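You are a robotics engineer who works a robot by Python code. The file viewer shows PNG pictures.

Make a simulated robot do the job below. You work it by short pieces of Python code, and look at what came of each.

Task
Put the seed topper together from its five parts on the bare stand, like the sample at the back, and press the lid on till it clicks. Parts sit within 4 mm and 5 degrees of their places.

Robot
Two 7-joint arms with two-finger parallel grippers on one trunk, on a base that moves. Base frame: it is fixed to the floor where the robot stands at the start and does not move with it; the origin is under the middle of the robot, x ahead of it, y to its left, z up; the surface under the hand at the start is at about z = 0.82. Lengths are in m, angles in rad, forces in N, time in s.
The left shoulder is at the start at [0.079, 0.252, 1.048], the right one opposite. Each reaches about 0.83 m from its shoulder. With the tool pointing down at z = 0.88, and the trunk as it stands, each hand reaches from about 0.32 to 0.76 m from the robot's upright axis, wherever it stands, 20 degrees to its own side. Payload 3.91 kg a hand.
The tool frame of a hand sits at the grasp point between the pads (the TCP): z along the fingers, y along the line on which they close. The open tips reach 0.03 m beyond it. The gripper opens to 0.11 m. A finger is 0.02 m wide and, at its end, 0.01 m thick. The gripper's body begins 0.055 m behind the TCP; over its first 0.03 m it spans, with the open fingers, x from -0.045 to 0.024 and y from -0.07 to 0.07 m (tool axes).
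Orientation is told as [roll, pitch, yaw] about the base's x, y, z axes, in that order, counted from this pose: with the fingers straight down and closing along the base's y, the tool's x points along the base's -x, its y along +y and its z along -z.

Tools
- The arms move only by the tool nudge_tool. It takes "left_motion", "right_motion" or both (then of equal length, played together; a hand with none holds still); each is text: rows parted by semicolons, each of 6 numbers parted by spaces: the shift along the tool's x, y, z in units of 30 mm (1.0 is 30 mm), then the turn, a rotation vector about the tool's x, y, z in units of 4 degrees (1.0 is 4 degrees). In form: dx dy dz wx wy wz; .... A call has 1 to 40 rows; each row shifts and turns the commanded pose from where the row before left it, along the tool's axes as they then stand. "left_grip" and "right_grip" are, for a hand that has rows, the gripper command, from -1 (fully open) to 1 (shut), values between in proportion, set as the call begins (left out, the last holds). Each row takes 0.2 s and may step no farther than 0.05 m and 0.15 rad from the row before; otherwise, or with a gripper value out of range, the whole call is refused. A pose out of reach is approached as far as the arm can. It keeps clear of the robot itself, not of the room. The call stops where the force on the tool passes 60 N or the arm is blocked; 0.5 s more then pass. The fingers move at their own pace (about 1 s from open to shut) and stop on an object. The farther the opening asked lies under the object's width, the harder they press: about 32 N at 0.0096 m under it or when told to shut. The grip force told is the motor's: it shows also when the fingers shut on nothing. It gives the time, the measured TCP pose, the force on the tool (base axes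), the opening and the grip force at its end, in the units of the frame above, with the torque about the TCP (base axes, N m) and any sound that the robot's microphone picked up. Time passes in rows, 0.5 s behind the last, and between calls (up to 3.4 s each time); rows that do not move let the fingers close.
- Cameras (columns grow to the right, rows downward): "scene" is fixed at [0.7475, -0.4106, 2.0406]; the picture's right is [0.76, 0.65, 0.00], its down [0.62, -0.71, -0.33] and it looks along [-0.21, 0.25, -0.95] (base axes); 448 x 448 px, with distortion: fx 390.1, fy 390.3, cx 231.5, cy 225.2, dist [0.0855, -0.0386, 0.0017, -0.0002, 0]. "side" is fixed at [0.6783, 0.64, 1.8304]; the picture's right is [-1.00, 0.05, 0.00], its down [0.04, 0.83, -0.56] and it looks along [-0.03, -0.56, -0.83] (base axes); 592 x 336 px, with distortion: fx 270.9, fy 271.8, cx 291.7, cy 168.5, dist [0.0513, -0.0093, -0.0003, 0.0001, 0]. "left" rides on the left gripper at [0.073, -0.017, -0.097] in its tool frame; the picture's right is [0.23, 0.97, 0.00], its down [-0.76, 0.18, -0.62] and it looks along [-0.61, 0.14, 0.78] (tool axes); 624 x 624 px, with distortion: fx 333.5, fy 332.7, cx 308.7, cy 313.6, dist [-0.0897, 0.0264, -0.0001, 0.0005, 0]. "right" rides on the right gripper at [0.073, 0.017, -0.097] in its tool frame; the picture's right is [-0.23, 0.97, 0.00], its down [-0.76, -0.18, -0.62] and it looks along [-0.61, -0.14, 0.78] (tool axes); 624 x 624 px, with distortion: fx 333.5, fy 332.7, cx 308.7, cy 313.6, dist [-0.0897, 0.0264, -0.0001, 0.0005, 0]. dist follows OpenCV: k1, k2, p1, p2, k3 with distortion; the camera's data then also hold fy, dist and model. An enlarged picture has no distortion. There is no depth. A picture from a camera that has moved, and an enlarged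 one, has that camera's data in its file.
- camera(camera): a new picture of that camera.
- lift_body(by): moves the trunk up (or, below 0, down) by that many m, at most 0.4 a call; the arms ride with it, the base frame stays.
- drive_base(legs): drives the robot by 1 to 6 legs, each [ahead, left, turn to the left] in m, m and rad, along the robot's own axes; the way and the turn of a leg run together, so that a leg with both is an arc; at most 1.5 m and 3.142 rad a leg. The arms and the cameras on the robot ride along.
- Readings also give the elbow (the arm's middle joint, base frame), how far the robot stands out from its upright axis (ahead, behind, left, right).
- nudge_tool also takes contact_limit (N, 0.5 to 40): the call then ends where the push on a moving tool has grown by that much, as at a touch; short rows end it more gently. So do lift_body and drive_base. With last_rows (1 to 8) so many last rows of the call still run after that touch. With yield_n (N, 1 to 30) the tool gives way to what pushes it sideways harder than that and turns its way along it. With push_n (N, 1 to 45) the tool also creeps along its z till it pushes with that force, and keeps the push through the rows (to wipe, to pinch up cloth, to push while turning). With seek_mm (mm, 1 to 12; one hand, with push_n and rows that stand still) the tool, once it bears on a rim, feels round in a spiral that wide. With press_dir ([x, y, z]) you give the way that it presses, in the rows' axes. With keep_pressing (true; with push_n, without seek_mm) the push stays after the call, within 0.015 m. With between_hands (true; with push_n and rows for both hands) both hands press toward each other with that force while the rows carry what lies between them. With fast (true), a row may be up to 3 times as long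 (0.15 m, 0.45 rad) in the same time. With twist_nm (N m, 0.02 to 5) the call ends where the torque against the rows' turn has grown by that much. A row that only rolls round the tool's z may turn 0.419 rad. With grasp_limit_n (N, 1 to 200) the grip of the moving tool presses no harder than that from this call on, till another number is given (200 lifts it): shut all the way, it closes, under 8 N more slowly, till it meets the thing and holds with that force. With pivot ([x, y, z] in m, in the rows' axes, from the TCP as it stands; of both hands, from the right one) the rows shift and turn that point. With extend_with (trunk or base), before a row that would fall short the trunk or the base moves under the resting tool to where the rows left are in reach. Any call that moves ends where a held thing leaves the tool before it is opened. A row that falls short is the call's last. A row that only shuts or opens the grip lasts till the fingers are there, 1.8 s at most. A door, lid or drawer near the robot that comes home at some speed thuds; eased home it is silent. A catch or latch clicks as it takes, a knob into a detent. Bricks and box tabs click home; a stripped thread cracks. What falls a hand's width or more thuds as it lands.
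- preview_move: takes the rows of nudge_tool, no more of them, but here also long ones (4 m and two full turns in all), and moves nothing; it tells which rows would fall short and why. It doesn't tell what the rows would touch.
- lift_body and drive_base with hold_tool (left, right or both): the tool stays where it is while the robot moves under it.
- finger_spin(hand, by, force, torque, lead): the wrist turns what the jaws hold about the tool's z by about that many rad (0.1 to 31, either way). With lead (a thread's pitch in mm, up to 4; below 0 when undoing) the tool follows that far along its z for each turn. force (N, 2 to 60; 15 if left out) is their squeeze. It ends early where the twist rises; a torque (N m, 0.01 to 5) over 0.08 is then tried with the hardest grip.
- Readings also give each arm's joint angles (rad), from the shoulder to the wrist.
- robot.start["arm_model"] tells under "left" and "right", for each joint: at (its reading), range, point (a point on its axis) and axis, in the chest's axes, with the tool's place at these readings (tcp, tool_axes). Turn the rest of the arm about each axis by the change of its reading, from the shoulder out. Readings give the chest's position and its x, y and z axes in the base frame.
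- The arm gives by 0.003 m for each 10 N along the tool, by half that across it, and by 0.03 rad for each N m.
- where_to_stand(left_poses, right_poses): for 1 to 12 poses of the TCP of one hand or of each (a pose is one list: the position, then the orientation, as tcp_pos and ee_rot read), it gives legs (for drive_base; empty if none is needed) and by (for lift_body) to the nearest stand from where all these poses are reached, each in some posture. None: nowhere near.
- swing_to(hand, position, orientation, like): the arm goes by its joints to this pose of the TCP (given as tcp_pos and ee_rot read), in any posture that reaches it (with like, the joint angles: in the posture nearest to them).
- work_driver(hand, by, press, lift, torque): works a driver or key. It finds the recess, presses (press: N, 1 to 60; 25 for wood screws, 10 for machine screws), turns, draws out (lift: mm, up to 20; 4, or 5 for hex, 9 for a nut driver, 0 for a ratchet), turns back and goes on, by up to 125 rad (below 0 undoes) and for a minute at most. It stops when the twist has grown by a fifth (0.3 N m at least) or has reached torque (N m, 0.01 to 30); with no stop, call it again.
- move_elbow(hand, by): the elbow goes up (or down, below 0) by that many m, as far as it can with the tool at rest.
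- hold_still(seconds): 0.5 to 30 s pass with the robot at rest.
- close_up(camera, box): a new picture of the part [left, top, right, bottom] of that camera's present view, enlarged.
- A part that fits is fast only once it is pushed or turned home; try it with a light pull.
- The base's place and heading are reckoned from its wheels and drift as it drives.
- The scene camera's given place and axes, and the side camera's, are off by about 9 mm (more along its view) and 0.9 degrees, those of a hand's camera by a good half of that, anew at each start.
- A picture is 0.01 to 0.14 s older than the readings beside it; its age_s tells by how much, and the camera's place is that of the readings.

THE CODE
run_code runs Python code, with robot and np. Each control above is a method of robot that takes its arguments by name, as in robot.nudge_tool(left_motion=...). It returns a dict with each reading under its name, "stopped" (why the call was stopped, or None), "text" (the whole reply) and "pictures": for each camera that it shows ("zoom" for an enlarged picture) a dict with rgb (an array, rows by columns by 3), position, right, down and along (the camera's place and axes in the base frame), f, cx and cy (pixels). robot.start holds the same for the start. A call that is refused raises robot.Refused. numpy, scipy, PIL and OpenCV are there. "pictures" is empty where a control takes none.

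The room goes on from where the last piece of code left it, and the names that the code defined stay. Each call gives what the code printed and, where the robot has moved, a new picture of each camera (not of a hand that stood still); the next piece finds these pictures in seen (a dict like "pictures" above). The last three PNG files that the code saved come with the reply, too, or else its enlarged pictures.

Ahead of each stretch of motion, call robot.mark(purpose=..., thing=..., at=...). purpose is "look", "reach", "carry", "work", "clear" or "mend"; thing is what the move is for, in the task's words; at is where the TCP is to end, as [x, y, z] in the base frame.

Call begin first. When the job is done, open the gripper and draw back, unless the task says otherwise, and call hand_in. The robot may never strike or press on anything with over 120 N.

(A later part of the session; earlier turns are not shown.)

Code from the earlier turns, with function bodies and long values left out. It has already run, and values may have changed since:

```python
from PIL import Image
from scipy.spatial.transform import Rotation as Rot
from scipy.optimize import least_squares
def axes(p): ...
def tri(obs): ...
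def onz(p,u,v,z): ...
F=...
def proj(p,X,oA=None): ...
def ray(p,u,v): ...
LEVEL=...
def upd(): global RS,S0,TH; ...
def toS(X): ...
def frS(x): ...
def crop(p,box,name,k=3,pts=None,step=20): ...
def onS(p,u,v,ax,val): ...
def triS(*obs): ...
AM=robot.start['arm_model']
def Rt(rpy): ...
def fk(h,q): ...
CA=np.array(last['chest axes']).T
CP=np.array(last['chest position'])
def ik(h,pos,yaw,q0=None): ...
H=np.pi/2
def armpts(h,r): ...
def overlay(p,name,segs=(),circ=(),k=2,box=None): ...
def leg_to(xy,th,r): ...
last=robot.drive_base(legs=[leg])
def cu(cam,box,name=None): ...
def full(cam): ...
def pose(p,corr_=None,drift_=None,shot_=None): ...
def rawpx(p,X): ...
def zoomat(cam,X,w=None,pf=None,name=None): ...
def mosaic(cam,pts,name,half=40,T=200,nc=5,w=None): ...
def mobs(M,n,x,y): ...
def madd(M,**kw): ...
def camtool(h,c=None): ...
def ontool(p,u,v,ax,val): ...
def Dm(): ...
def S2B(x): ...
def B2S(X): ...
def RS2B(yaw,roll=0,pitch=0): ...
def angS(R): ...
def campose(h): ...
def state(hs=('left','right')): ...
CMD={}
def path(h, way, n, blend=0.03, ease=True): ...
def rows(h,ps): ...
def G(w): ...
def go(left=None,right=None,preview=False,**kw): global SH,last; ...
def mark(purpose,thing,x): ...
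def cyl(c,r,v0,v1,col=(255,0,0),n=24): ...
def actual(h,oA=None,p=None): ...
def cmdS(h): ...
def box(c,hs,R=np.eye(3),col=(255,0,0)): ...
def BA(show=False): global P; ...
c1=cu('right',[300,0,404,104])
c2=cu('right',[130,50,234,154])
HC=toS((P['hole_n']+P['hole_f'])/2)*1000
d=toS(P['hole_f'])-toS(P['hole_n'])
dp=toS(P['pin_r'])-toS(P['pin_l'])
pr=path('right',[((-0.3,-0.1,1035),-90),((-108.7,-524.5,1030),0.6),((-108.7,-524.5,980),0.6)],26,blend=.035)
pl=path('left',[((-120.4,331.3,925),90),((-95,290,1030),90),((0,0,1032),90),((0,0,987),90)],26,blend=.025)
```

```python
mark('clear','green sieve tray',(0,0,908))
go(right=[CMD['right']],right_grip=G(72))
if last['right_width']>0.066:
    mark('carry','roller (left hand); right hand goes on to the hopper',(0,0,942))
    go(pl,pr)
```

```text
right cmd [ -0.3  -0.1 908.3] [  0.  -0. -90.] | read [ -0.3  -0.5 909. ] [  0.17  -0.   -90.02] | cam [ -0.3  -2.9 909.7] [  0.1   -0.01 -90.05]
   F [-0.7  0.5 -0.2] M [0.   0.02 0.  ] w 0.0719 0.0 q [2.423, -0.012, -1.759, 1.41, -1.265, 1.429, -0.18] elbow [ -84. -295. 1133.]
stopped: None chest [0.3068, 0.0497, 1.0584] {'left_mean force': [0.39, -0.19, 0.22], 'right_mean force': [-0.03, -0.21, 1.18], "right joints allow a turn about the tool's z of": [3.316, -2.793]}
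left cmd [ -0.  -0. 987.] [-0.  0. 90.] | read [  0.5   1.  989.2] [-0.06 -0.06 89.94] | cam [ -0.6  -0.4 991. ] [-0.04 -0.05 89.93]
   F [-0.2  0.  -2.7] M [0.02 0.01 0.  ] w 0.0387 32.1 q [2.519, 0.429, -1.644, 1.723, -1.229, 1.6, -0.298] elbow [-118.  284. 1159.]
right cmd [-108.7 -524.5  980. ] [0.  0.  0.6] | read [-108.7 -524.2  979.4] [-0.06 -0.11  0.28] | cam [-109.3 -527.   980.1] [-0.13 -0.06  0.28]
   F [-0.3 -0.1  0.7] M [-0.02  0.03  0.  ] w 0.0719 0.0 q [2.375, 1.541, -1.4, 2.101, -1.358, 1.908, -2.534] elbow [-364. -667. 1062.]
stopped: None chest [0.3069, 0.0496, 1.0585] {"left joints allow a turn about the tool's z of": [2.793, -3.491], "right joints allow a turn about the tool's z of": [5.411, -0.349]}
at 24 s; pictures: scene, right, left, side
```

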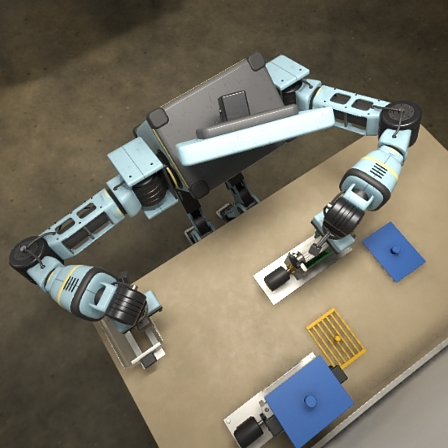

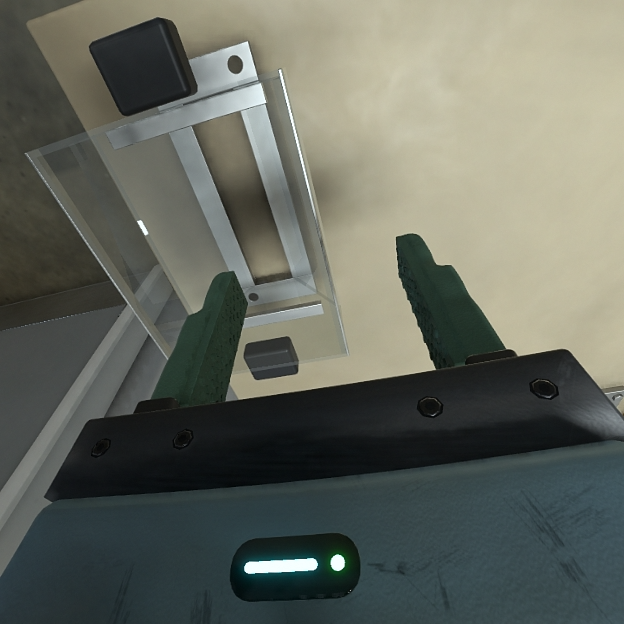

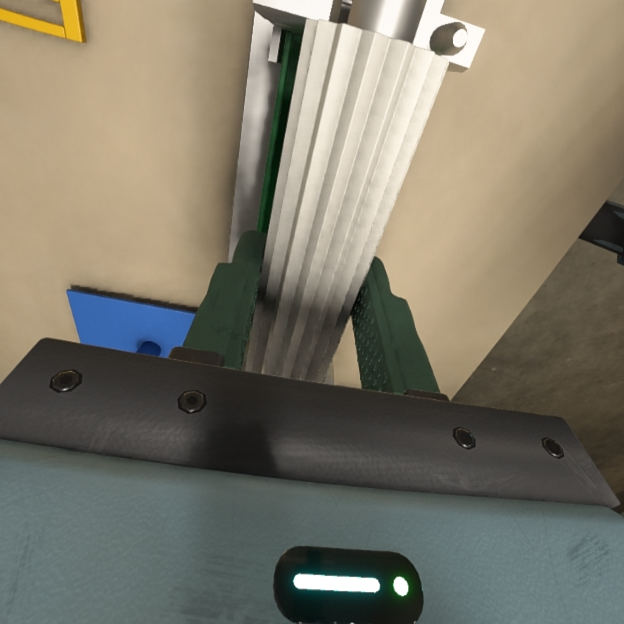

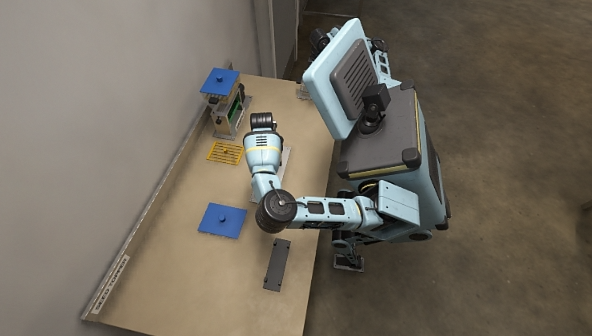

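```python
pts={n:P[n] for n in['pin_r','grid_nl','lid_fr']}
for n,x in dict(ur_on=(-36,-94.1,952.6),ur_in=(-36,-83.6,952.6),ur_if=(36,-83.6,952.6)).items(): pts[n]=frS(np.array(x)/1000)
Ml=mosaic('left',pts,'a.png',half=80,nc=6)
X,R=actual('left');print(X,angS(R))
c=X+R@[0,0,16.7]
sg=cyl(c,20,-81,81)+cyl(c,12,100,114,(0,255,0))+cyl(c,22,-110,-100,(0,255,0))+cyl(c,8,-100,-81,(0,255,255))
d1=cu('left',[290,0,490,200]);overlay(d1,'b.png',sg,k=2,box=(0,0,624,300))
d2=zoomat('scene',frS([0,0,.96]),w=100);overlay(d2,'c.png',sg,k=2)
```

```text
[ -0.5518  -0.3827 991.0393] [-0.04 -0.05 89.93]
at 24 s; pictures: a.png, b.png, c.png
```

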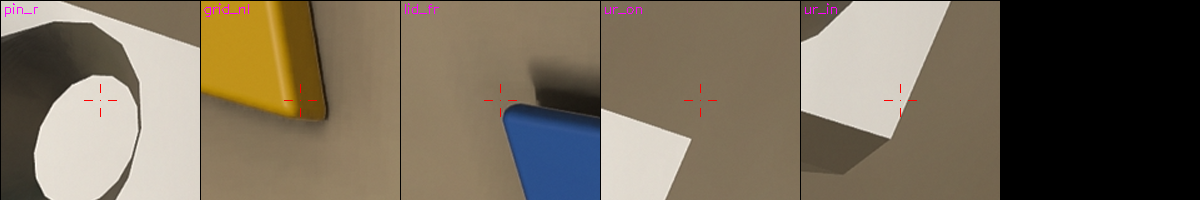

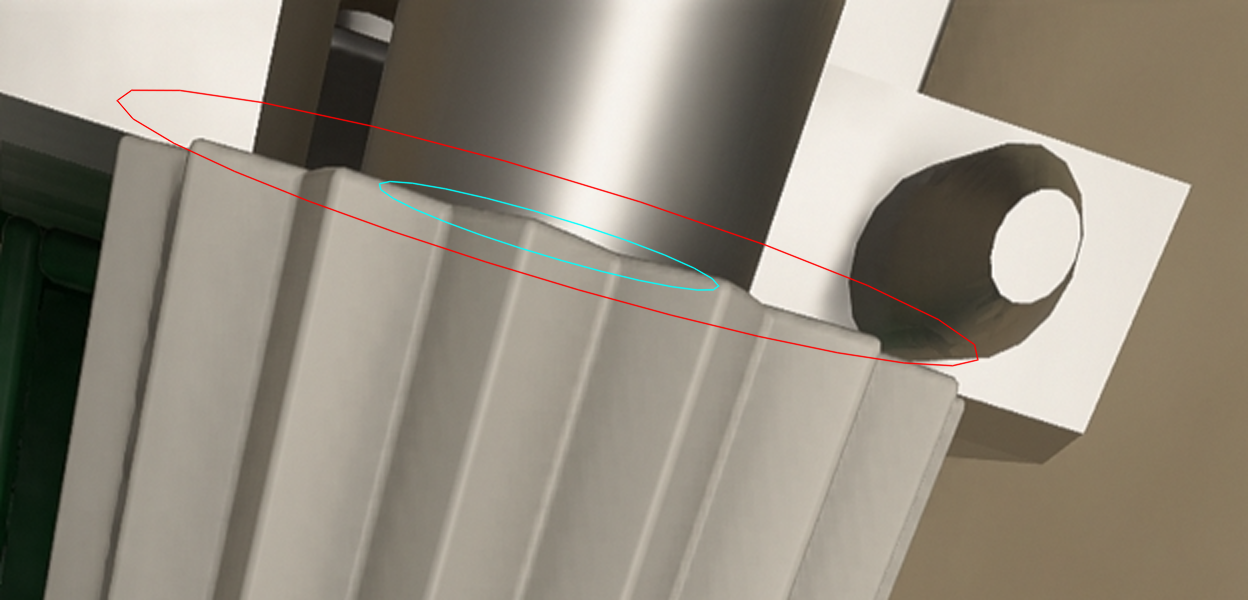

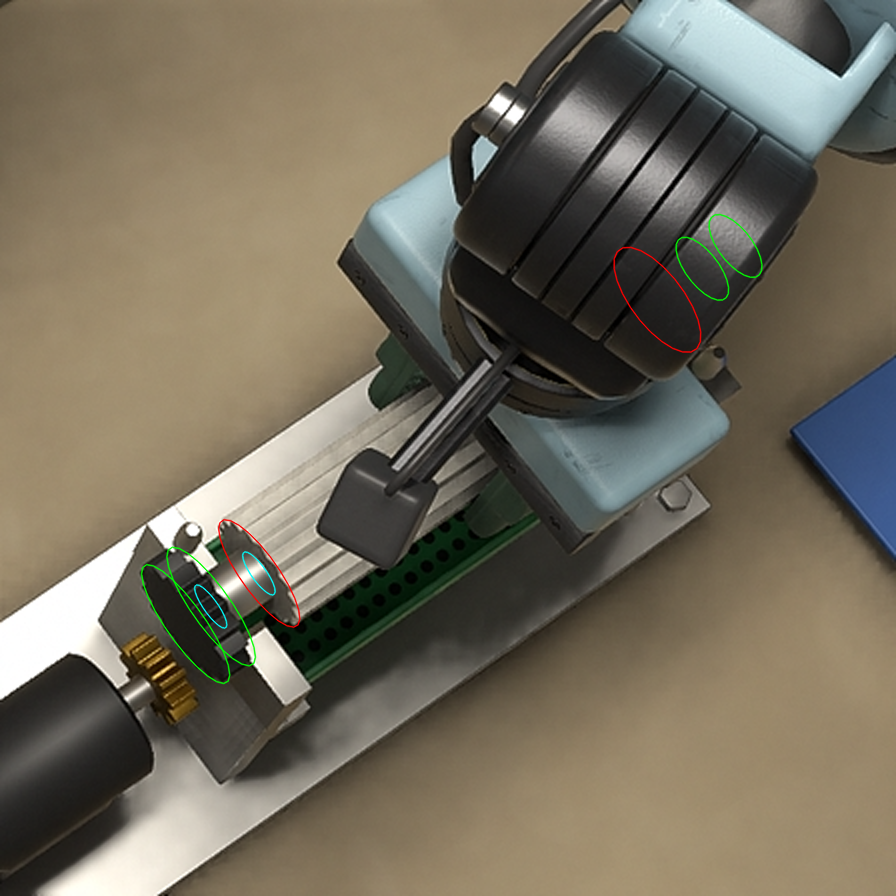

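```python
o=lambda u,v,z:(ontool(d1,u/2-.25,v/2-.25,2,z/1000)*1000).round(1).tolist()
print('roller end',o(118,135,16.7),o(965,400,16.7),'top',o(532,220,-3.3))
print('shaft',o(364,170,15),o(751,289,17.5),o(398,0,15),o(845,0,17.5))
for z in(36,38): print('upright',o(1191,185,z),o(1083,433,z),o(0,92,z),'slot edge',o(254,152,z),o(281,0,z),o(306,168,z+3),'pin',o(1036,246,z-16))
d3=cu('left',[230,0,334,104],'a.png')
for n,(x,y) in dict(ur_on=(691,139),ur_in=(891,139)).items(): print(n,onS(*mobs(Ml,n,x,y),2,952.6))
madd(Ml,pin_r=(86,142),grid_nl=(301,119),lid_fr=(503,112))
BA(['pin_r'])
X,R=actual('left');Xc,Rc=cmdS('left');print(X.round(1),angS(R),Xc.round(1),angS(Rc))
```

```text
roller end [79.9, -19.8, 16.7] [80.0, 21.1, 16.7] top [79.6, -3.8, -3.3]
shaft [81.1, -9.0, 15.0] [81.5, 9.8, 17.5] [86.5, -9.2, 15.0] [91.1, 9.7, 17.5]
upright [92.1, 34.7, 36.0] [81.6, 34.7, 36.0] [81.5, -26.6, 36.0] slot edge [82.3, -13.3, 36.0] [88.0, -13.5, 36.0] [82.5, -10.4, 39.0] pin [86.1, 22.7, 20.0]
upright [92.4, 35.5, 38.0] [81.8, 35.5, 38.0] [81.7, -26.7, 38.0] slot edge [82.4, -13.2, 38.0] [88.2, -13.4, 38.0] [82.7, -10.3, 41.0] pin [86.4, 23.3, 22.0]
ur_on [-36.3 -92.8 952.6]
ur_in [-36.4 -82.2 952.6]
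scene [ 5.  -1.7  1.4 10.2  7.5  7.3] +- [2.4 2.2 2.6 1.7 1.8 2.4]
side [ 1.2  2.8 -2.7 -1.8  0.7 -0.2] +- [2.4 1.9 2.6 1.5 1.9 2.3]
left [-0.   0.3  1.8 -5.6 -3.6 -0.2] +- [0.4 0.4 0.6 2.  2.3 2. ]
right [-3.1 -1.9 -4.8  0.3 -3.5  1.1] +- [0.4 0.4 0.6 1.9 2.1 2. ]
drift 1 [ 0.003   0.0043 -0.0062] [0.0016 0.0019 0.0023]
shot ('left', 0) [-1.3 -0.2 -1.2  0.1  0.   0.1]
shot ('left', 1) [-0.  -1.9  0.1  0.2 -1.4 -1.2]
shot ('left', 2) [ 0.8 -1.   0.2  0.1  0.1  0.4]
shot ('left', 10) [ 0.2 -0.9 -0.4  0.2 -0.2  0.7]
shot ('right', 0) [ 0.8  0.7 -0.5 -0.5  0.5  0.9]
shot ('right', 1) [ 0.1  0.6 -0.7  0.1 -0.1 -0. ]
shot ('right', 2) [ 0.1 -0.9 -0.6 -0.6  1.3 -0.3]
shot ('right', 5) [ 1.1 -1.3 -0.7  1.6 -1.1  0.4]
rms 0.67 S0 [0.7418 0.0203 0.    ] -15.4 pin z 0.9685 [0.0015 0.0014 0.0009] [('grid_nl', 'right', 5, [3.0, 2.1]), ('grid_knob', 'right', 5, [-2.3, -0.5]), ('tray_nr', 'right', 0, [0.1, -2.4]), ('lid_nl', 'side', 0, [-2.4, -1.0]), ('cr_fr', 'scene', 0, [1.2, 2.7])]
pin_r [-24.1 -88.  968.5]
[ -0.4  -1.6 990.7] [-0.05 -0.04 89.88] [  0.   -0.3 987. ] [-0.    0.   89.99]
at 24 s; pictures: a.png
```

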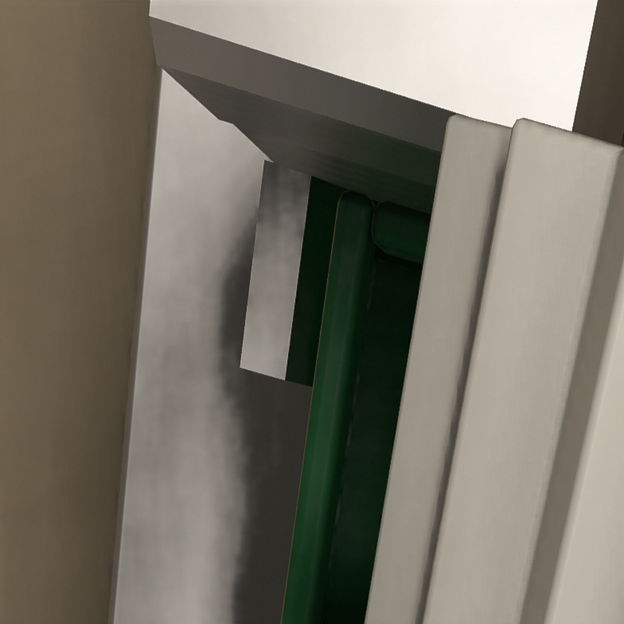

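```python
pl=path('left',[((0.7,0.6,981),90.1),((0.7,0.6,938),90.1)],11,blend=0,ease=False)
go(left=pl,contact_limit=7)
d2=zoomat('scene',frS([0,-.05,.93]),w=80,name='a.png')
```

```text
left cmd [  0.7   0.6 938. ] [-0.   0.  90.1] | read [  1.   -0.2 943.4] [-0.06 -0.06 89.93] | cam [  1.9   0.2 944.1] [-0.01 -0.07 89.87]
   F [ 0.6 -0.  -2.4] M [-0.    0.01 -0.01] w 0.0387 32.0 q [2.442, 0.438, -1.682, 1.768, -1.309, 1.534, -0.278] elbow [-113.  286. 1138.]
stopped: stopped in row 11 (left hand): the force on the tool changed by as much as was asked; the commanded pose now lies on the row's line, as far along as the tool got chest [0.3069, 0.0497, 1.0585] {"left joints allow a turn about the tool's z of": [2.618, -3.491], 'stopped in row 11 (left hand)': "the force on the tool changed by as much as was asked; the commanded pose now lies on the row's line, as far along as the tool got"}
at 27 s; pictures: scene, left, side, a.png
```

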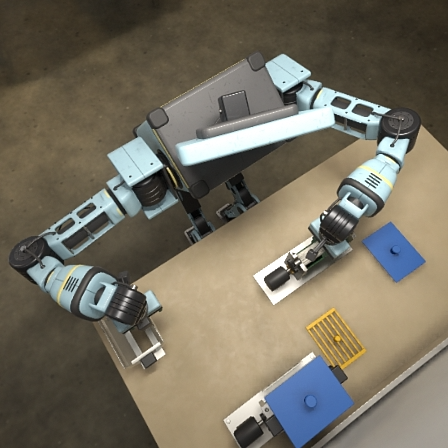

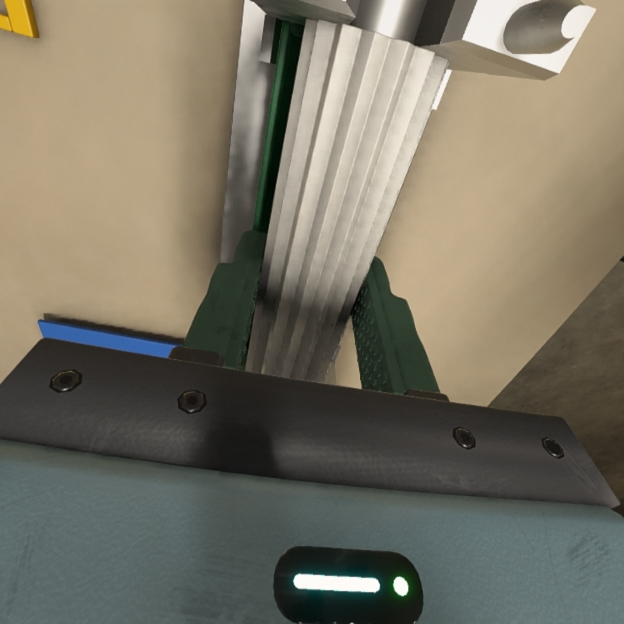

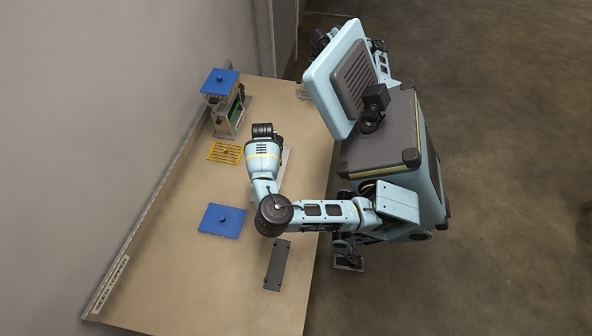

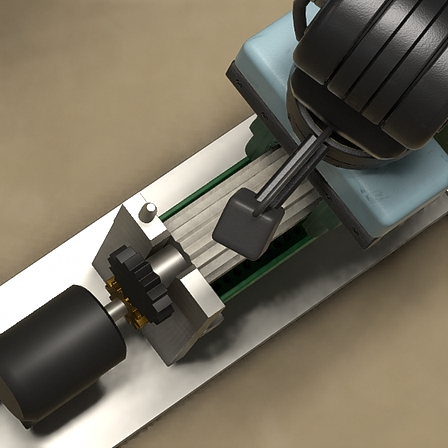

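```python
CMD['left']=(S2B((0.7,0.6,940.5)),CMD['left'][1])
Mr=mosaic('right',['hole_n','hole_f','hop_nl','hop_fl','hop_nr'],'a.png',half=80,T=240)
e1=cu('right',[200,20,330,150],'b.png')
OB={'hopper':((0,0,1010),(60,80,54)),'handles':((0,0,1038),(18,108,9)),'sample':((281,-301,950),(61,81,116)),'s_handle':((281,-301,1038),(18,108,9)),'s_up':((281,-301,890),(37,115,80))}
def clear(pts):
    # pts: S-frame mm: shoulder, elbow, j5, wrist
    sh,el,j5,wr=pts;d=(j5-wr)/np.linalg.norm(j5-wr)
    sp=[(wr,50),(wr+d*45,45),(wr+d*85,72),(wr+d*110,70),(wr+d*140,65),(wr+d*175,52),(wr+d*210,45),(wr+d*250,48),(el,65)]+[(el+(sh-el)*t,50) for t in(.2,.4,.6,.8)]
    return {n:round(min(np.linalg.norm(np.maximum(abs(c-np.array(o[0]))-o[1],0))-r for c,r in sp)) for n,o in OB.items()}
def ik2(h,pos,yaw,q3,q0):
    rg=np.array(AM[h]['range']);Rg=CA.T@Rt([0,0,yaw]);pg=CA.T@(np.array(pos)-CP)
    def f(q):
        p,R,_=fk(h,q);return np.r_[(p-pg)*100,Rot.from_matrix(R@Rg.T).as_rotvec()*30,0.1*(q[2]-q3)]
    s=least_squares(f,q0,bounds=(rg[:,0],rg[:,1]),max_nfev=40)
    return s.x,np.linalg.norm(s.fun[:6]),[CA@x+CP for x in fk(h,s.x)[2]]
q0=[2.42,0,-1.76,1.4,-1.26,1.43,-.18]
for bu,bv in[(-.45,.04),(-.45,.1),(-.43,.05),(-.43,.12),(-.41,.1),(-.41,.16)]:
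    b=np.array([bu,bv,0])
    for q3 in(-1.8,-2.1):
        q,e,a=ik2('right',np.array([.236,-.106,.856])-b,-H,q3,q0);a=[(x+b)*1000 for x in a]
        print(bu,bv,q3,q.round(2),round(e,2),a[3].round(0),clear([a[1],a[3],a[4],a[5]]))
    for h,y,z in(('right',0,1.125),('left',H,1.135)):
        q,e,a=ik2(h,np.array([0,0,z])-b,y,-1.6,q0);print('    ',h,q.round(2),round(e,2))
```

```text
-0.45 0.04 -1.8 [ 2.23  0.18 -1.8   0.76 -1.36  1.48 -1.01] 0.0 [ -40. -243. 1068.] {'hopper': 48, 'handles': 59, 'sample': 17, 's_handle': 36, 's_up': 49}
-0.45 0.04 -2.1 [ 2.32  0.15 -2.08  0.76 -1.1   1.38 -1.05] 0.0 [ -41. -235. 1091.] {'hopper': 45, 'handles': 57, 'sample': 20, 's_handle': 38, 's_up': 56}
     right [ 2.74  0.29 -1.53  1.53 -1.    1.79 -1.83] 0.0
     left [ 2.75  0.05 -1.52  1.29 -1.    1.8  -0.25] 0.0
-0.45 0.1 -1.8 [ 2.23  0.32 -1.8   0.84 -1.37  1.48 -1.07] 0.0 [ -47. -228. 1069.] {'hopper': 42, 'handles': 51, 'sample': 22, 's_handle': 39, 's_up': 52}
-0.45 0.1 -2.1 [ 2.33  0.28 -2.06  0.84 -1.14  1.38 -1.1 ] 0.0 [ -47. -219. 1093.] {'hopper': 38, 'handles': 51, 'sample': 24, 's_handle': 41, 's_up': 59}
     right [ 2.79  0.46 -1.6   1.63 -0.97  1.78 -1.91] 0.0
     left [ 2.72 -0.14 -1.46  1.07 -1.07  1.85 -0.26] 0.0
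-0.43 0.05 -1.8 [ 2.25  0.29 -1.8   0.96 -1.38  1.46 -0.92] 0.0 [ -25. -268. 1074.] {'hopper': 58, 'handles': 71, 'sample': 9, 's_handle': 29, 's_up': 45}
-0.43 0.05 -2.1 [ 2.36  0.25 -2.06  0.96 -1.15  1.35 -0.96] 0.0 [ -27. -258. 1102.] {'hopper': 55, 'handles': 70, 'sample': 12, 's_handle': 32, 's_up': 54}
     right [ 2.77  0.34 -1.53  1.62 -0.97  1.77 -1.79] 0.0
     left [ 2.76  0.04 -1.49  1.34 -0.99  1.79 -0.19] 0.0
-0.43 0.12 -1.8 [ 2.25  0.43 -1.8   1.02 -1.39  1.46 -1.01] 0.0 [ -38. -245. 1074.] {'hopper': 49, 'handles': 60, 'sample': 16, 's_handle': 35, 's_up': 49}
-0.43 0.12 -2.1 [ 2.38  0.38 -2.1   1.02 -1.14  1.33 -1.05] 0.0 [ -39. -233. 1108.] {'hopper': 45, 'handles': 59, 'sample': 20, 's_handle': 38, 's_up': 59}
     right [ 2.82  0.53 -1.6   1.73 -0.94  1.77 -1.88] 0.0
     left [ 2.75 -0.19 -1.46  1.07 -1.04  1.83 -0.22] 0.0
-0.41 0.1 -1.8 [ 2.26  0.46 -1.8   1.15 -1.4   1.45 -0.9 ] 0.0 [ -22. -273. 1078.] {'hopper': 61, 'handles': 74, 'sample': 7, 's_handle': 28, 's_up': 45}
-0.41 0.1 -2.1 [ 2.4   0.41 -2.07  1.15 -1.18  1.31 -0.94] 0.0 [ -22. -261. 1113.] {'hopper': 57, 'handles': 73, 'sample': 11, 's_handle': 31, 's_up': 55}
     right [ 2.85  0.5  -1.6   1.77 -0.9   1.74 -1.82] 0.0
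     left [ 2.82 -0.09 -1.53  1.23 -0.93  1.75 -0.17] 0.0
-0.41 0.16 -1.8 [ 2.26  0.57 -1.8   1.16 -1.41  1.46 -1.  ] 0.0 [ -37. -247. 1076.] {'hopper': 50, 'handles': 61, 'sample': 16, 's_handle': 35, 's_up': 49}
-0.41 0.16 -2.1 [ 2.41  0.52 -2.1   1.16 -1.19  1.31 -1.04] 0.0 [ -36. -235. 1113.] {'hopper': 47, 'handles': 61, 'sample': 19, 's_handle': 38, 's_up': 59}
     right [ 2.85  0.66 -1.6   1.84 -0.92  1.8  -1.89] 0.0
     left [ 2.84 -0.31 -1.56  0.95 -0.91  1.77 -0.24] 0.0
at 27 s; pictures: a.png, b.png
```

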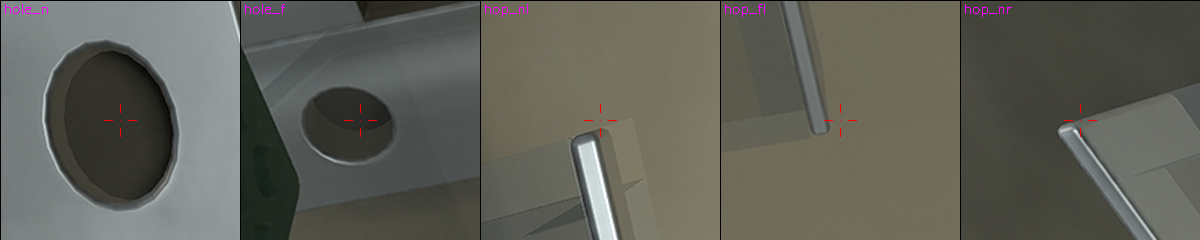

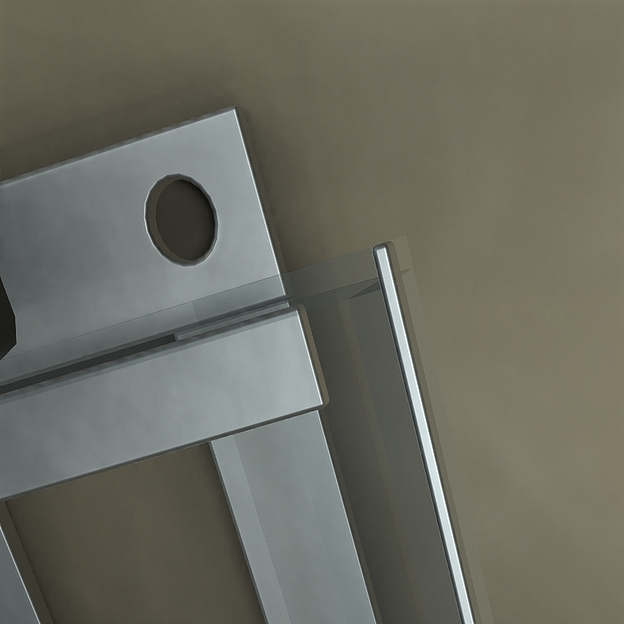

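```python
madd(Mr,hole_n=(111,126),hole_f=(349,126),hop_nl=(586,135),hop_fl=(821,135),hop_nr=(1065,127))
BA(['hole_n','hole_f']+LEVEL[4]+LEVEL[7]+['lid_knob'])
X,R=actual('right');Xc,Rc=cmdS('right');print(X.round(1),angS(R),Xc.round(1),angS(Rc))
zr=P['hop_nl'][2]*1000
print('band',onS(*mobs(Mr,'hop_nl',571,143),2,zr),onS(*mobs(Mr,'hop_nl',604,138),2,zr),'wall inner',onS(e1,337,287,2,zr),'end wall',onS(e1,300,269,2,zr),onS(e1,300,299,2,zr))
print('hole dia',np.linalg.norm(onS(*mobs(Mr,'hole_n',43,115),2,822.5)-onS(*mobs(Mr,'hole_n',181,135),2,822.5)))
```

```text
scene [ 5.2 -1.5  0.8 10.3  7.4  7. ] +- [2.4 2.2 2.2 1.7 1.8 2.3]
side [ 1.2  3.  -3.2 -1.7  0.6 -0.5] +- [2.3 1.9 2.4 1.4 1.8 2.2]
left [-0.   0.3  1.8 -5.6 -3.5 -0.3] +- [0.4 0.4 0.6 2.  2.3 1.9]
right [-3.  -1.9 -4.8  0.2 -3.3  0.5] +- [0.4 0.4 0.6 1.8 2.  1.9]
drift 1 [ 0.0031  0.0044 -0.006 ] [0.0015 0.0018 0.0023]
shot ('left', 0) [-1.3 -0.2 -1.2  0.   0.1 -0.1]
shot ('left', 1) [-0.1 -1.8  0.   0.2 -1.5 -1.2]
shot ('left', 2) [ 0.8 -1.   0.2  0.1  0.1  0.4]
shot ('left', 10) [ 0.1 -1.1 -0.4  0.3 -0.2  0.7]
shot ('right', 0) [ 0.8  0.8 -0.6 -0.5  0.4  1.2]
shot ('right', 1) [-0.   0.8 -0.8  0.2 -0.4  0.5]
shot ('right', 2) [ 0.3 -0.7 -0.4 -0.8  1.2  0.1]
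shot ('right', 5) [ 1.2 -1.2 -0.7  1.6 -1.2  0.9]
shot ('right', 11) [ 0.5 -0.6  0.1  0.2  1.  -2.3]
rms 0.67 S0 [0.7419 0.0204 0.    ] -15.39 pin z 0.9684 [0.0014 0.0014 0.0009] [('grid_nl', 'right', 5, [3.1, 2.1]), ('grid_knob', 'right', 5, [-2.3, -0.4]), ('tray_nr', 'right', 0, [0.0, -2.4]), ('lid_nl', 'side', 0, [-2.4, -1.0]), ('cr_fr', 'scene', 0, [1.2, 2.7])]
hole_n [-196.8 -559.   822.8]
hole_f [ -19.7 -605.4  822.8]
hop_nr [-186.6 -641.8  927.4]
hop_fr [ -28.7 -640.4  927.4]
hop_nl [-187.9 -523.8  927.3]
hop_fl [ -30.  -522.1  927.3]
lid_nr [ 48.8 155.6 827.5]
lid_nl [ 49.1 277.5 827.5]
lid_fl [210.9 276.9 827.7]
lid_fr [210.4 155.1 827.6]
lid_knob [129.6 216.2 851.8]
[-109.8 -526.4  980.1] [-0.16 -0.08  0.38] [-108.9 -524.6  980. ] [0.   0.   0.58]
band [-187.8 -524.5  927.3] [-187.6 -522.9  927.3] wall inner [-186.  -528.2  927.3] end wall [-187.9 -531.   927.3] [-185.9 -531.6  927.3]
hole dia 10.594810050208546
at 27 s; pictures: none, as the robot has not moved
```

```python
mark('clear','roller',(0.7,0.6,941))
go(left=[CMD['left']],left_grip=G(54))
pl=path('left',[((0.7,0.6,1020),90),((60,100,1020),50),((129.6,216.2,965),0),((129.6,216.2,902),0)],19,blend=.03)
pr=path('right',[((-107.9,-523.2,916),0.8,0.15,0.05)],19)
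mark('reach','hopper (right hand); left hand goes on to the lid',(-107.9,-523.2,916))
if last['left_width']>0.05: go(pl,pr,right_grip=G(30))
d2=zoomat('scene',frS([0,0,.93]),w=100,name='a.png');d3=zoomat('side',frS([0,0,.93]),name='b.png')
```

```text
left cmd [  0.6   0.7 940.5] [-0.    0.   90.09] | read [  1.   -0.1 943.6] [-0.06 -0.06 89.93] | cam [  2.    0.3 944.2] [-0.03 -0.1  89.86]
   F [-0.5 -0.1 -0.3] M [ 0.03  0.01 -0.04] w 0.054 0.0 q [2.442, 0.438, -1.681, 1.766, -1.309, 1.534, -0.278] elbow [-113.  287. 1138.]
stopped: None chest [0.3068, 0.0497, 1.0586] {'left_mean force': [-0.44, 0.37, -1.23], 'right_mean force': [-0.02, -0.22, 0.21], "left joints allow a turn about the tool's z of": [2.618, -3.491]}
left cmd [129.6 216.2 902. ] [-0.  0. -0.] | read [129.4 215.9 903.9] [ 0.    0.11 -0.03] | cam [129.3 215.3 904.7] [0.03 0.17 0.01]
   F [-0.4 -0.1 -0.1] M [-0.   -0.03  0.03] w 0.054 0.2 q [2.264, 0.693, -1.623, 1.306, -1.489, 1.616, -2.546] elbow [-141.  365. 1077.]
right cmd [-107.9 -523.2  916. ] [0.15 0.05 0.8 ] | read [-107.8 -523.9  917.5] [-0.06 -0.23  0.26] | cam [-108.3 -524.7  916.8] [-0.09 -0.14  0.16]
   F [-0.2  0.5  0. ] M [-0.01  0.02 -0.04] w 0.0297 0.1 q [2.25, 1.588, -1.473, 2.159, -1.464, 1.735, -2.552] elbow [-373. -668. 1053.]
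stopped: None chest [0.3069, 0.0496, 1.0584] {"left joints allow a turn about the tool's z of": [0.349, -5.585], "right joints allow a turn about the tool's z of": [5.411, -0.349]}
at 32 s; pictures: scene, right, left, side, a.png, b.png
```

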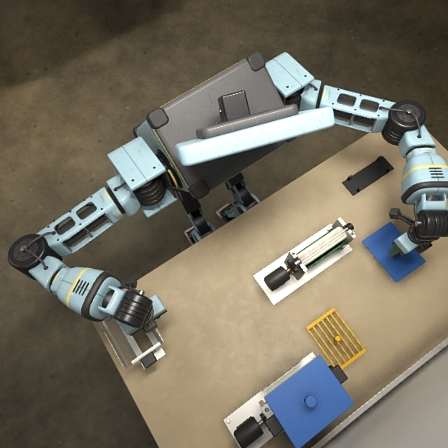

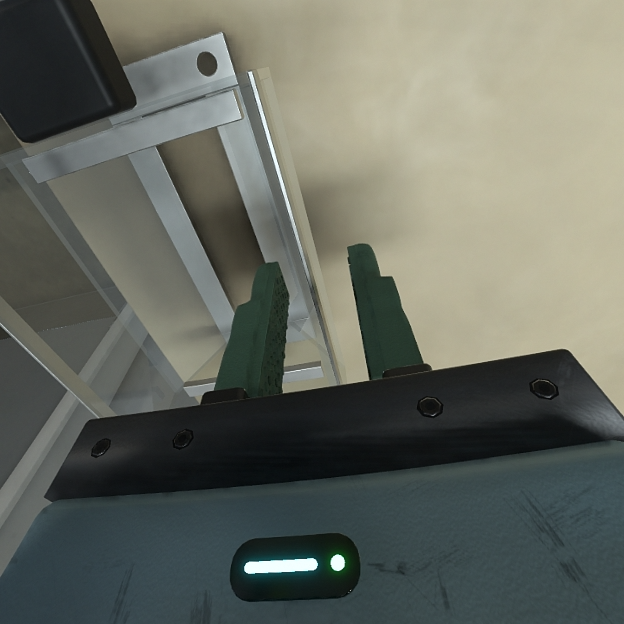

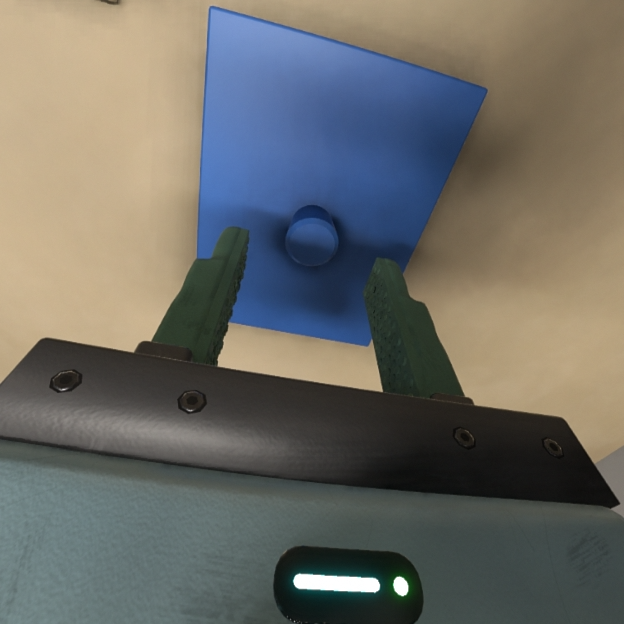

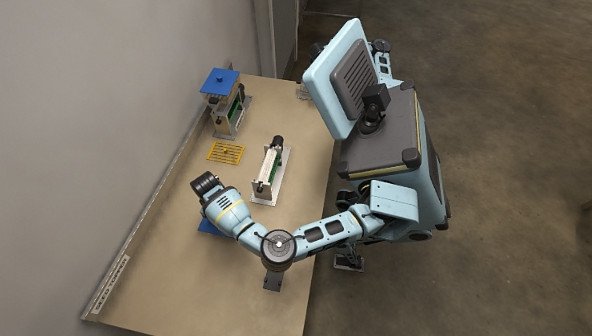

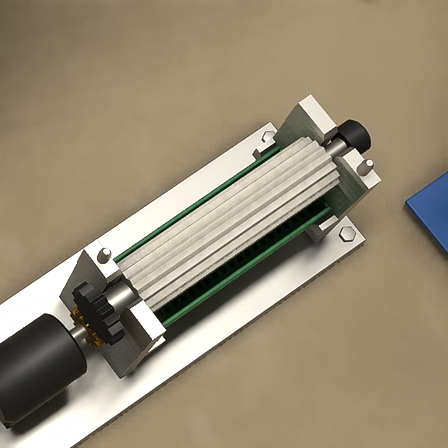

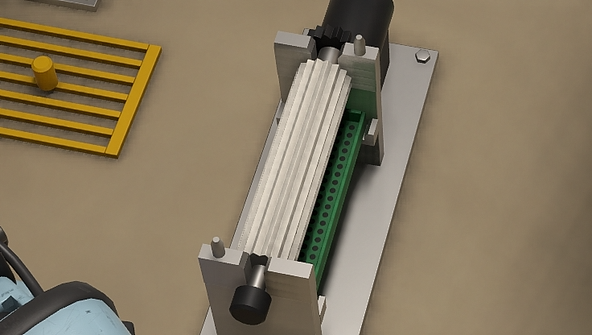

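```python
c=np.array([0,0,927.5])
sg=cyl(c,20,-81,81)+cyl(c,12,100,114,(0,255,0))+cyl(c,22,-110,-100,(0,255,0))+box((0,0,885),(28,80.8,8),col=(255,255,0))
overlay(d2,'a.png',sg,k=2,box=(40,80,420,400));overlay(d3,'b.png',sg,k=2,box=(170,0,450,335))
im=Image.new('RGB',(1320,670));im.paste(Image.open('a.png'),(0,0));im.paste(Image.open('b.png'),(760,0));im.save('a.png')
Ml=mosaic('left',['lid_nr','lid_nl','lid_fl','lid_knob','pl_fl'],'b.png',half=170,T=260)
e2=cu('right',[180,20,284,124],'c.png');hg0=full('right')
```

```text
at 32 s; pictures: a.png, b.png, c.png
```

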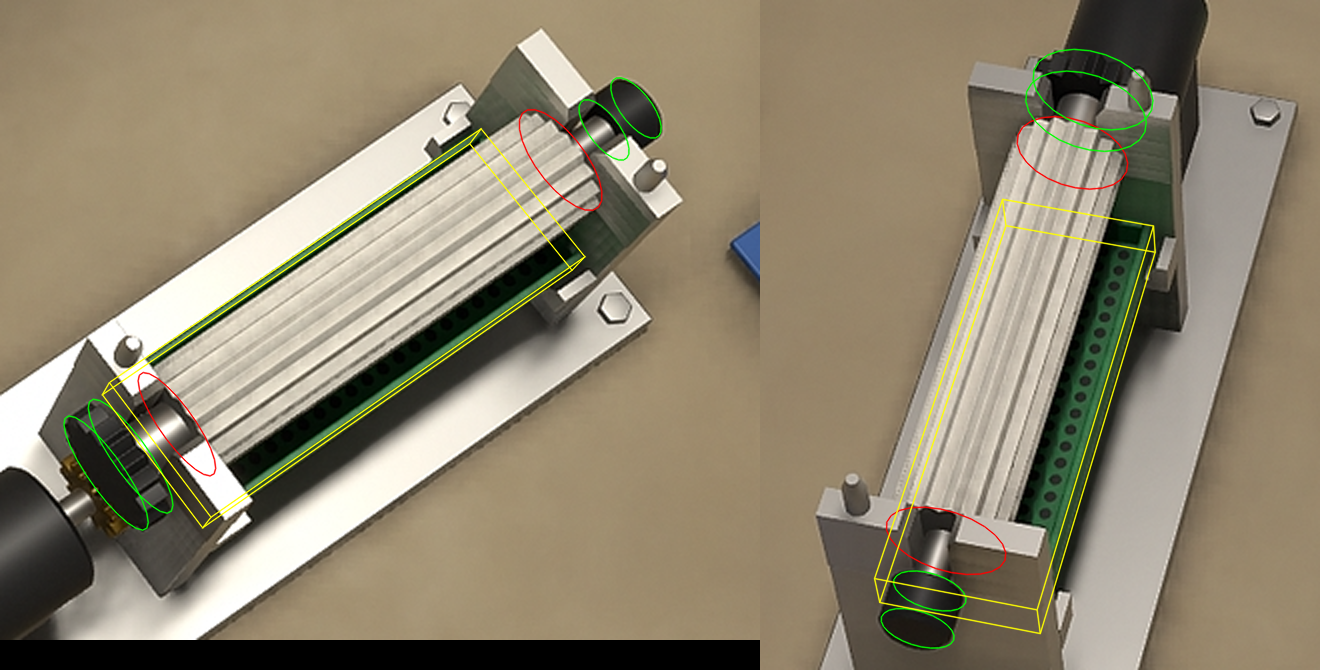

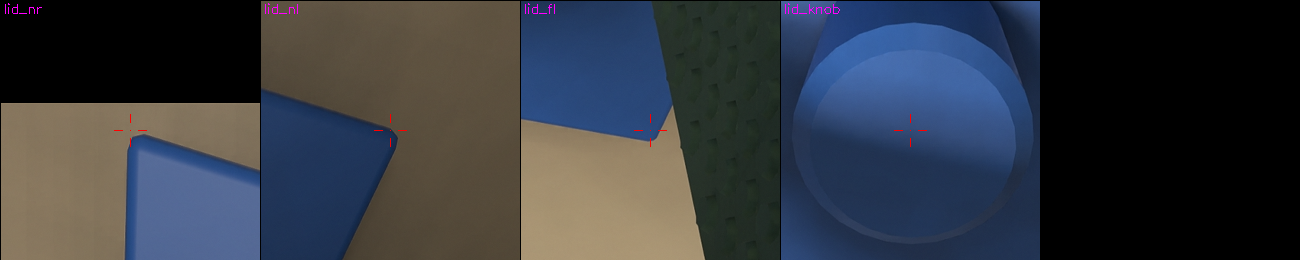

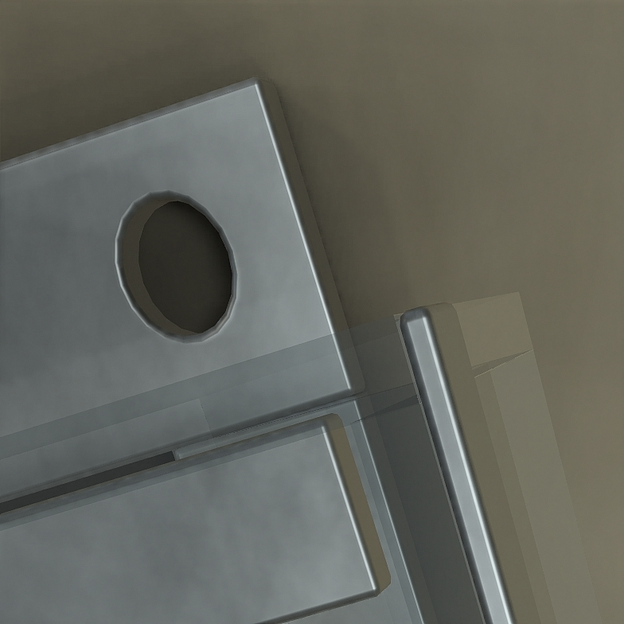

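```python
madd(Ml,lid_nr=(129,136),lid_nl=(399,134),lid_fl=(656,143),lid_knob=(913,143))
F['hole_n'].append((e2,177,266));F['hop_nl'].append((e2,416,311))
BA(['lid_knob','lid_nr','lid_nl','lid_fl'])
for h in('left','right'):
    X,R=actual(h);Xc,Rc=cmdS(h);print(h,X.round(1),angS(R),Xc.round(1),angS(Rc))
for n in['hole_n','hole_f','hop_nl','hop_fl','hop_nr']: print(n,(R.T@(toS(P[n])*1000-X)).round(1))
XH0,RH0=X,R
```

```text
scene [ 5.  -1.8  1.  10.1  7.5  7.1] +- [2.4 2.2 2.  1.7 1.8 2.3]
side [ 1.3  2.7 -3.  -1.8  0.5 -0.3] +- [2.3 1.9 2.1 1.4 1.8 2.2]
left [ 0.1  0.3  1.9 -5.3 -4.  -0.2] +- [0.4 0.4 0.6 1.9 2.1 1.8]
right [-3.1 -1.9 -4.9 -0.  -3.3  0.5] +- [0.4 0.4 0.6 1.8 1.9 1.8]
drift 1 [ 0.003   0.0044 -0.0062] [0.0014 0.0018 0.0022]
shot ('left', 0) [-1.3 -0.1 -1.4 -0.4  0.3 -0.1]
shot ('left', 1) [-0.1 -1.8 -0.2 -0.3 -1.  -1.3]
shot ('left', 2) [ 0.7 -0.8 -0.1 -0.1  0.2  0.1]
shot ('left', 10) [ 0.1 -0.9 -0.6  0.  -0.1  0.3]
shot ('left', 13) [-0.2 -1.1  1.1  1.9 -1.3  1. ]
shot ('right', 0) [ 0.8  0.8 -0.5 -0.5  0.4  1.4]
shot ('right', 1) [ 0.1  0.8 -0.8  0.2 -0.3  0.6]
shot ('right', 2) [ 0.3 -0.8 -0.6 -0.7  1.2  0.1]
shot ('right', 5) [ 1.2 -1.1 -0.8  1.8 -1.1  1. ]
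shot ('right', 11) [ 0.7 -0.5  0.   0.4  1.3 -2. ]
shot ('right', 13) [-0.3  0.1 -0.1 -0.8 -0.3 -0.6]
rms 0.66 S0 [0.7418 0.0204 0.    ] -15.39 pin z 0.9687 [0.0014 0.0014 0.0008] [('grid_nl', 'right', 5, [3.1, 2.1]), ('grid_knob', 'right', 5, [-2.3, -0.4]), ('tray_nr', 'right', 0, [0.0, -2.4]), ('cr_fr', 'scene', 0, [1.2, 2.7])]
lid_knob [129.6 216.1 852.3]
lid_nr [ 48.8 155.5 827.9]
lid_nl [ 49.  277.3 828. ]
lid_fl [210.8 276.8 828.2]
left [129.  214.8 903. ] [-0.01  0.27 -0.08] [129.6 216.1 902. ] [-0.  0.  0.]
right [-108.3 -525.1  917. ] [-0.14 -0.18  0.17] [-107.9 -523.3  916. ] [0.15 0.05 0.8 ]
hole_n [ 88.8 -33.1  93.6]
hole_f [-88.  -80.   94.4]
hop_nl [ 79.5   1.8 -10.8]
hop_fl [-78.4   2.9 -10.3]
hop_nr [  78.6 -116.2  -10.6]
at 32 s; pictures: none, as the robot has not moved
```

```python
go(path('left',[((130.3,217.4,859.5),0,0,-0.2)],6),[CMD['right']]*6,right_grip=1)
e3=cu('right',[180,20,284,124],'a.png')
```

```text
left cmd [130.3 217.4 859.5] [ 0.  -0.2  0. ] | read [129.3 217.4 861.5] [-0.29 -0.34 -0.09] | cam [129.1 216.8 863. ] [-0.24 -0.36 -0.04]
   F [ 0.3 -1.2  0.4] M [0.01 0.01 0.01] w 0.054 0.2 q [2.194, 0.705, -1.635, 1.321, -1.527, 1.539, -2.543] elbow [-141.  364. 1060.]
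right cmd [-107.9 -523.3  916. ] [0.15 0.05 0.8 ] | read [-107.8 -523.9  917.6] [-0.17 -0.23  0.26] | cam [-108.4 -524.8  916.9] [-0.26 -0.17  0.23]
   F [ 1.3 -0.3  0. ] M [-0.08 -0.08  0.  ] w 0.0041 32.0 q [2.25, 1.588, -1.473, 2.161, -1.466, 1.737, -2.552] elbow [-376. -667. 1054.]
stopped: None chest [0.3068, 0.0497, 1.0584] {"left joints allow a turn about the tool's z of": [0.349, -5.585], "right joints allow a turn about the tool's z of": [5.411, -0.349]}
at 34 s; pictures: scene, right, left, side, a.png
```

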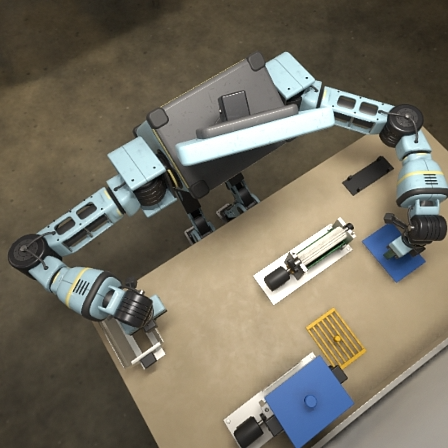

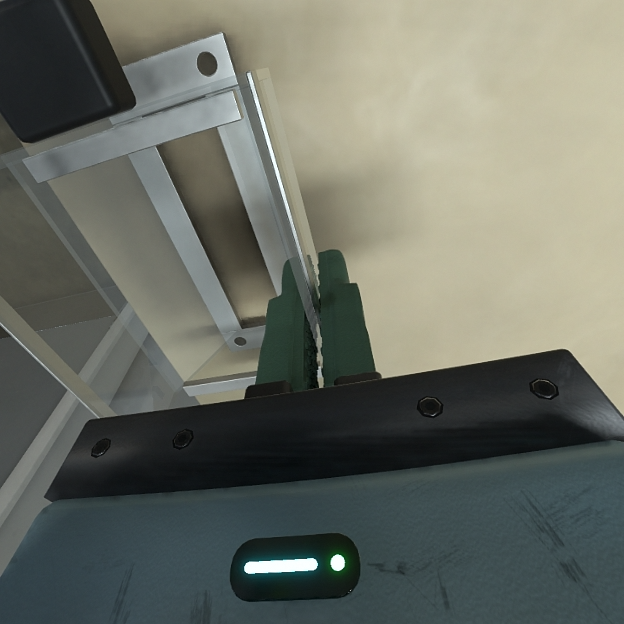

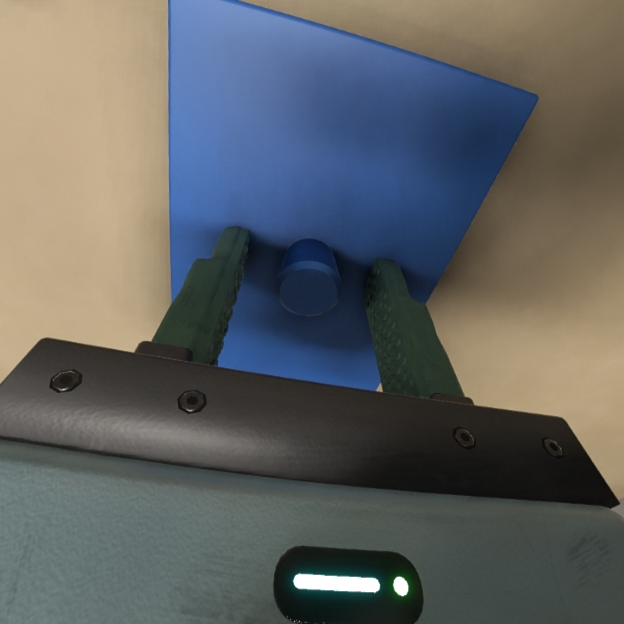

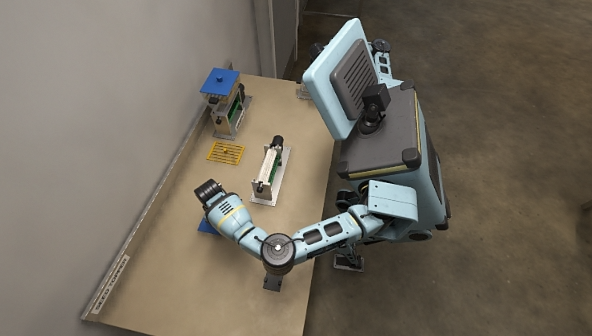

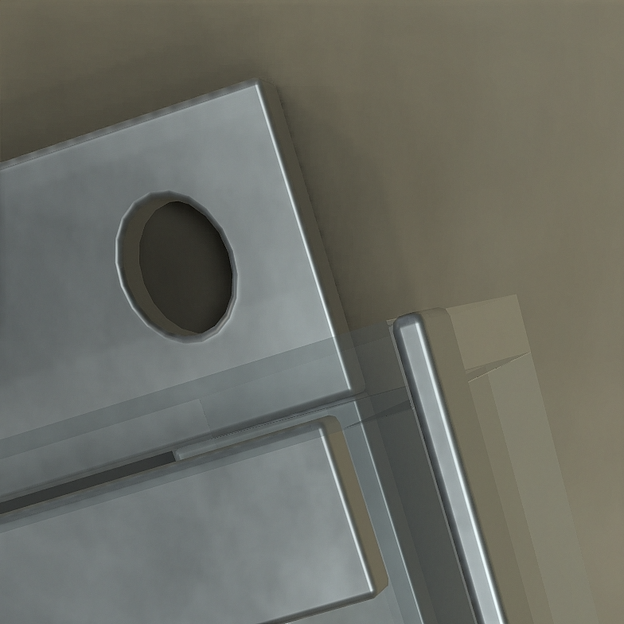

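```python
k0=cu('left',[258,225,362,329],'b.png')
e3f=cu('right',[190,290,294,394])
mark('carry','hopper',(57,0,1053))
go([CMD['left']]*6,path('right',[((-107.9,-523.3,935),0.8),((-100,-515,965),-3)],6,blend=.015),left_grip=1)
e4=cu('right',[180,20,284,124]);e4f=cu('right',[190,290,294,394])
Image.fromarray(np.vstack([np.hstack([e3['rgb'],e4['rgb']]),np.hstack([e3f['rgb'],e4f['rgb']])])).save('a.png')
```

```text
left cmd [130.3 217.4 859.5] [ 0.  -0.2  0. ] | read [129.5 217.1 861.6] [-0.17 -0.34 -0.03] | cam [129.5 216.5 863.1] [-0.19 -0.34 -0.04]
   F [0.5 0.8 0.1] M [ 0.04  0.   -0.01] w 0.0248 31.9 q [2.194, 0.703, -1.635, 1.319, -1.527, 1.539, -2.543] elbow [-143.  367. 1057.]
right cmd [-100. -515.  965.] [ 0.  0. -3.] | read [ -99.3 -514.   967. ] [-0.01 -0.23 -3.18] | cam [-100.  -515.4  965.5] [ 0.11 -0.11 -3.18]
   F [ 0.1  0.  -4.3] M [ 0.19 -0.03  0.01] w 0.0039 32.5 q [2.304, 1.517, -1.377, 2.108, -1.377, 1.864, -2.449] elbow [-356. -668. 1062.]
stopped: None chest [0.3069, 0.0495, 1.0583] {"left joints allow a turn about the tool's z of": [0.349, -5.585], "right joints allow a turn about the tool's z of": [5.411, -0.524]}
at 35 s; pictures: scene, right, left, side, b.png, a.png
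```

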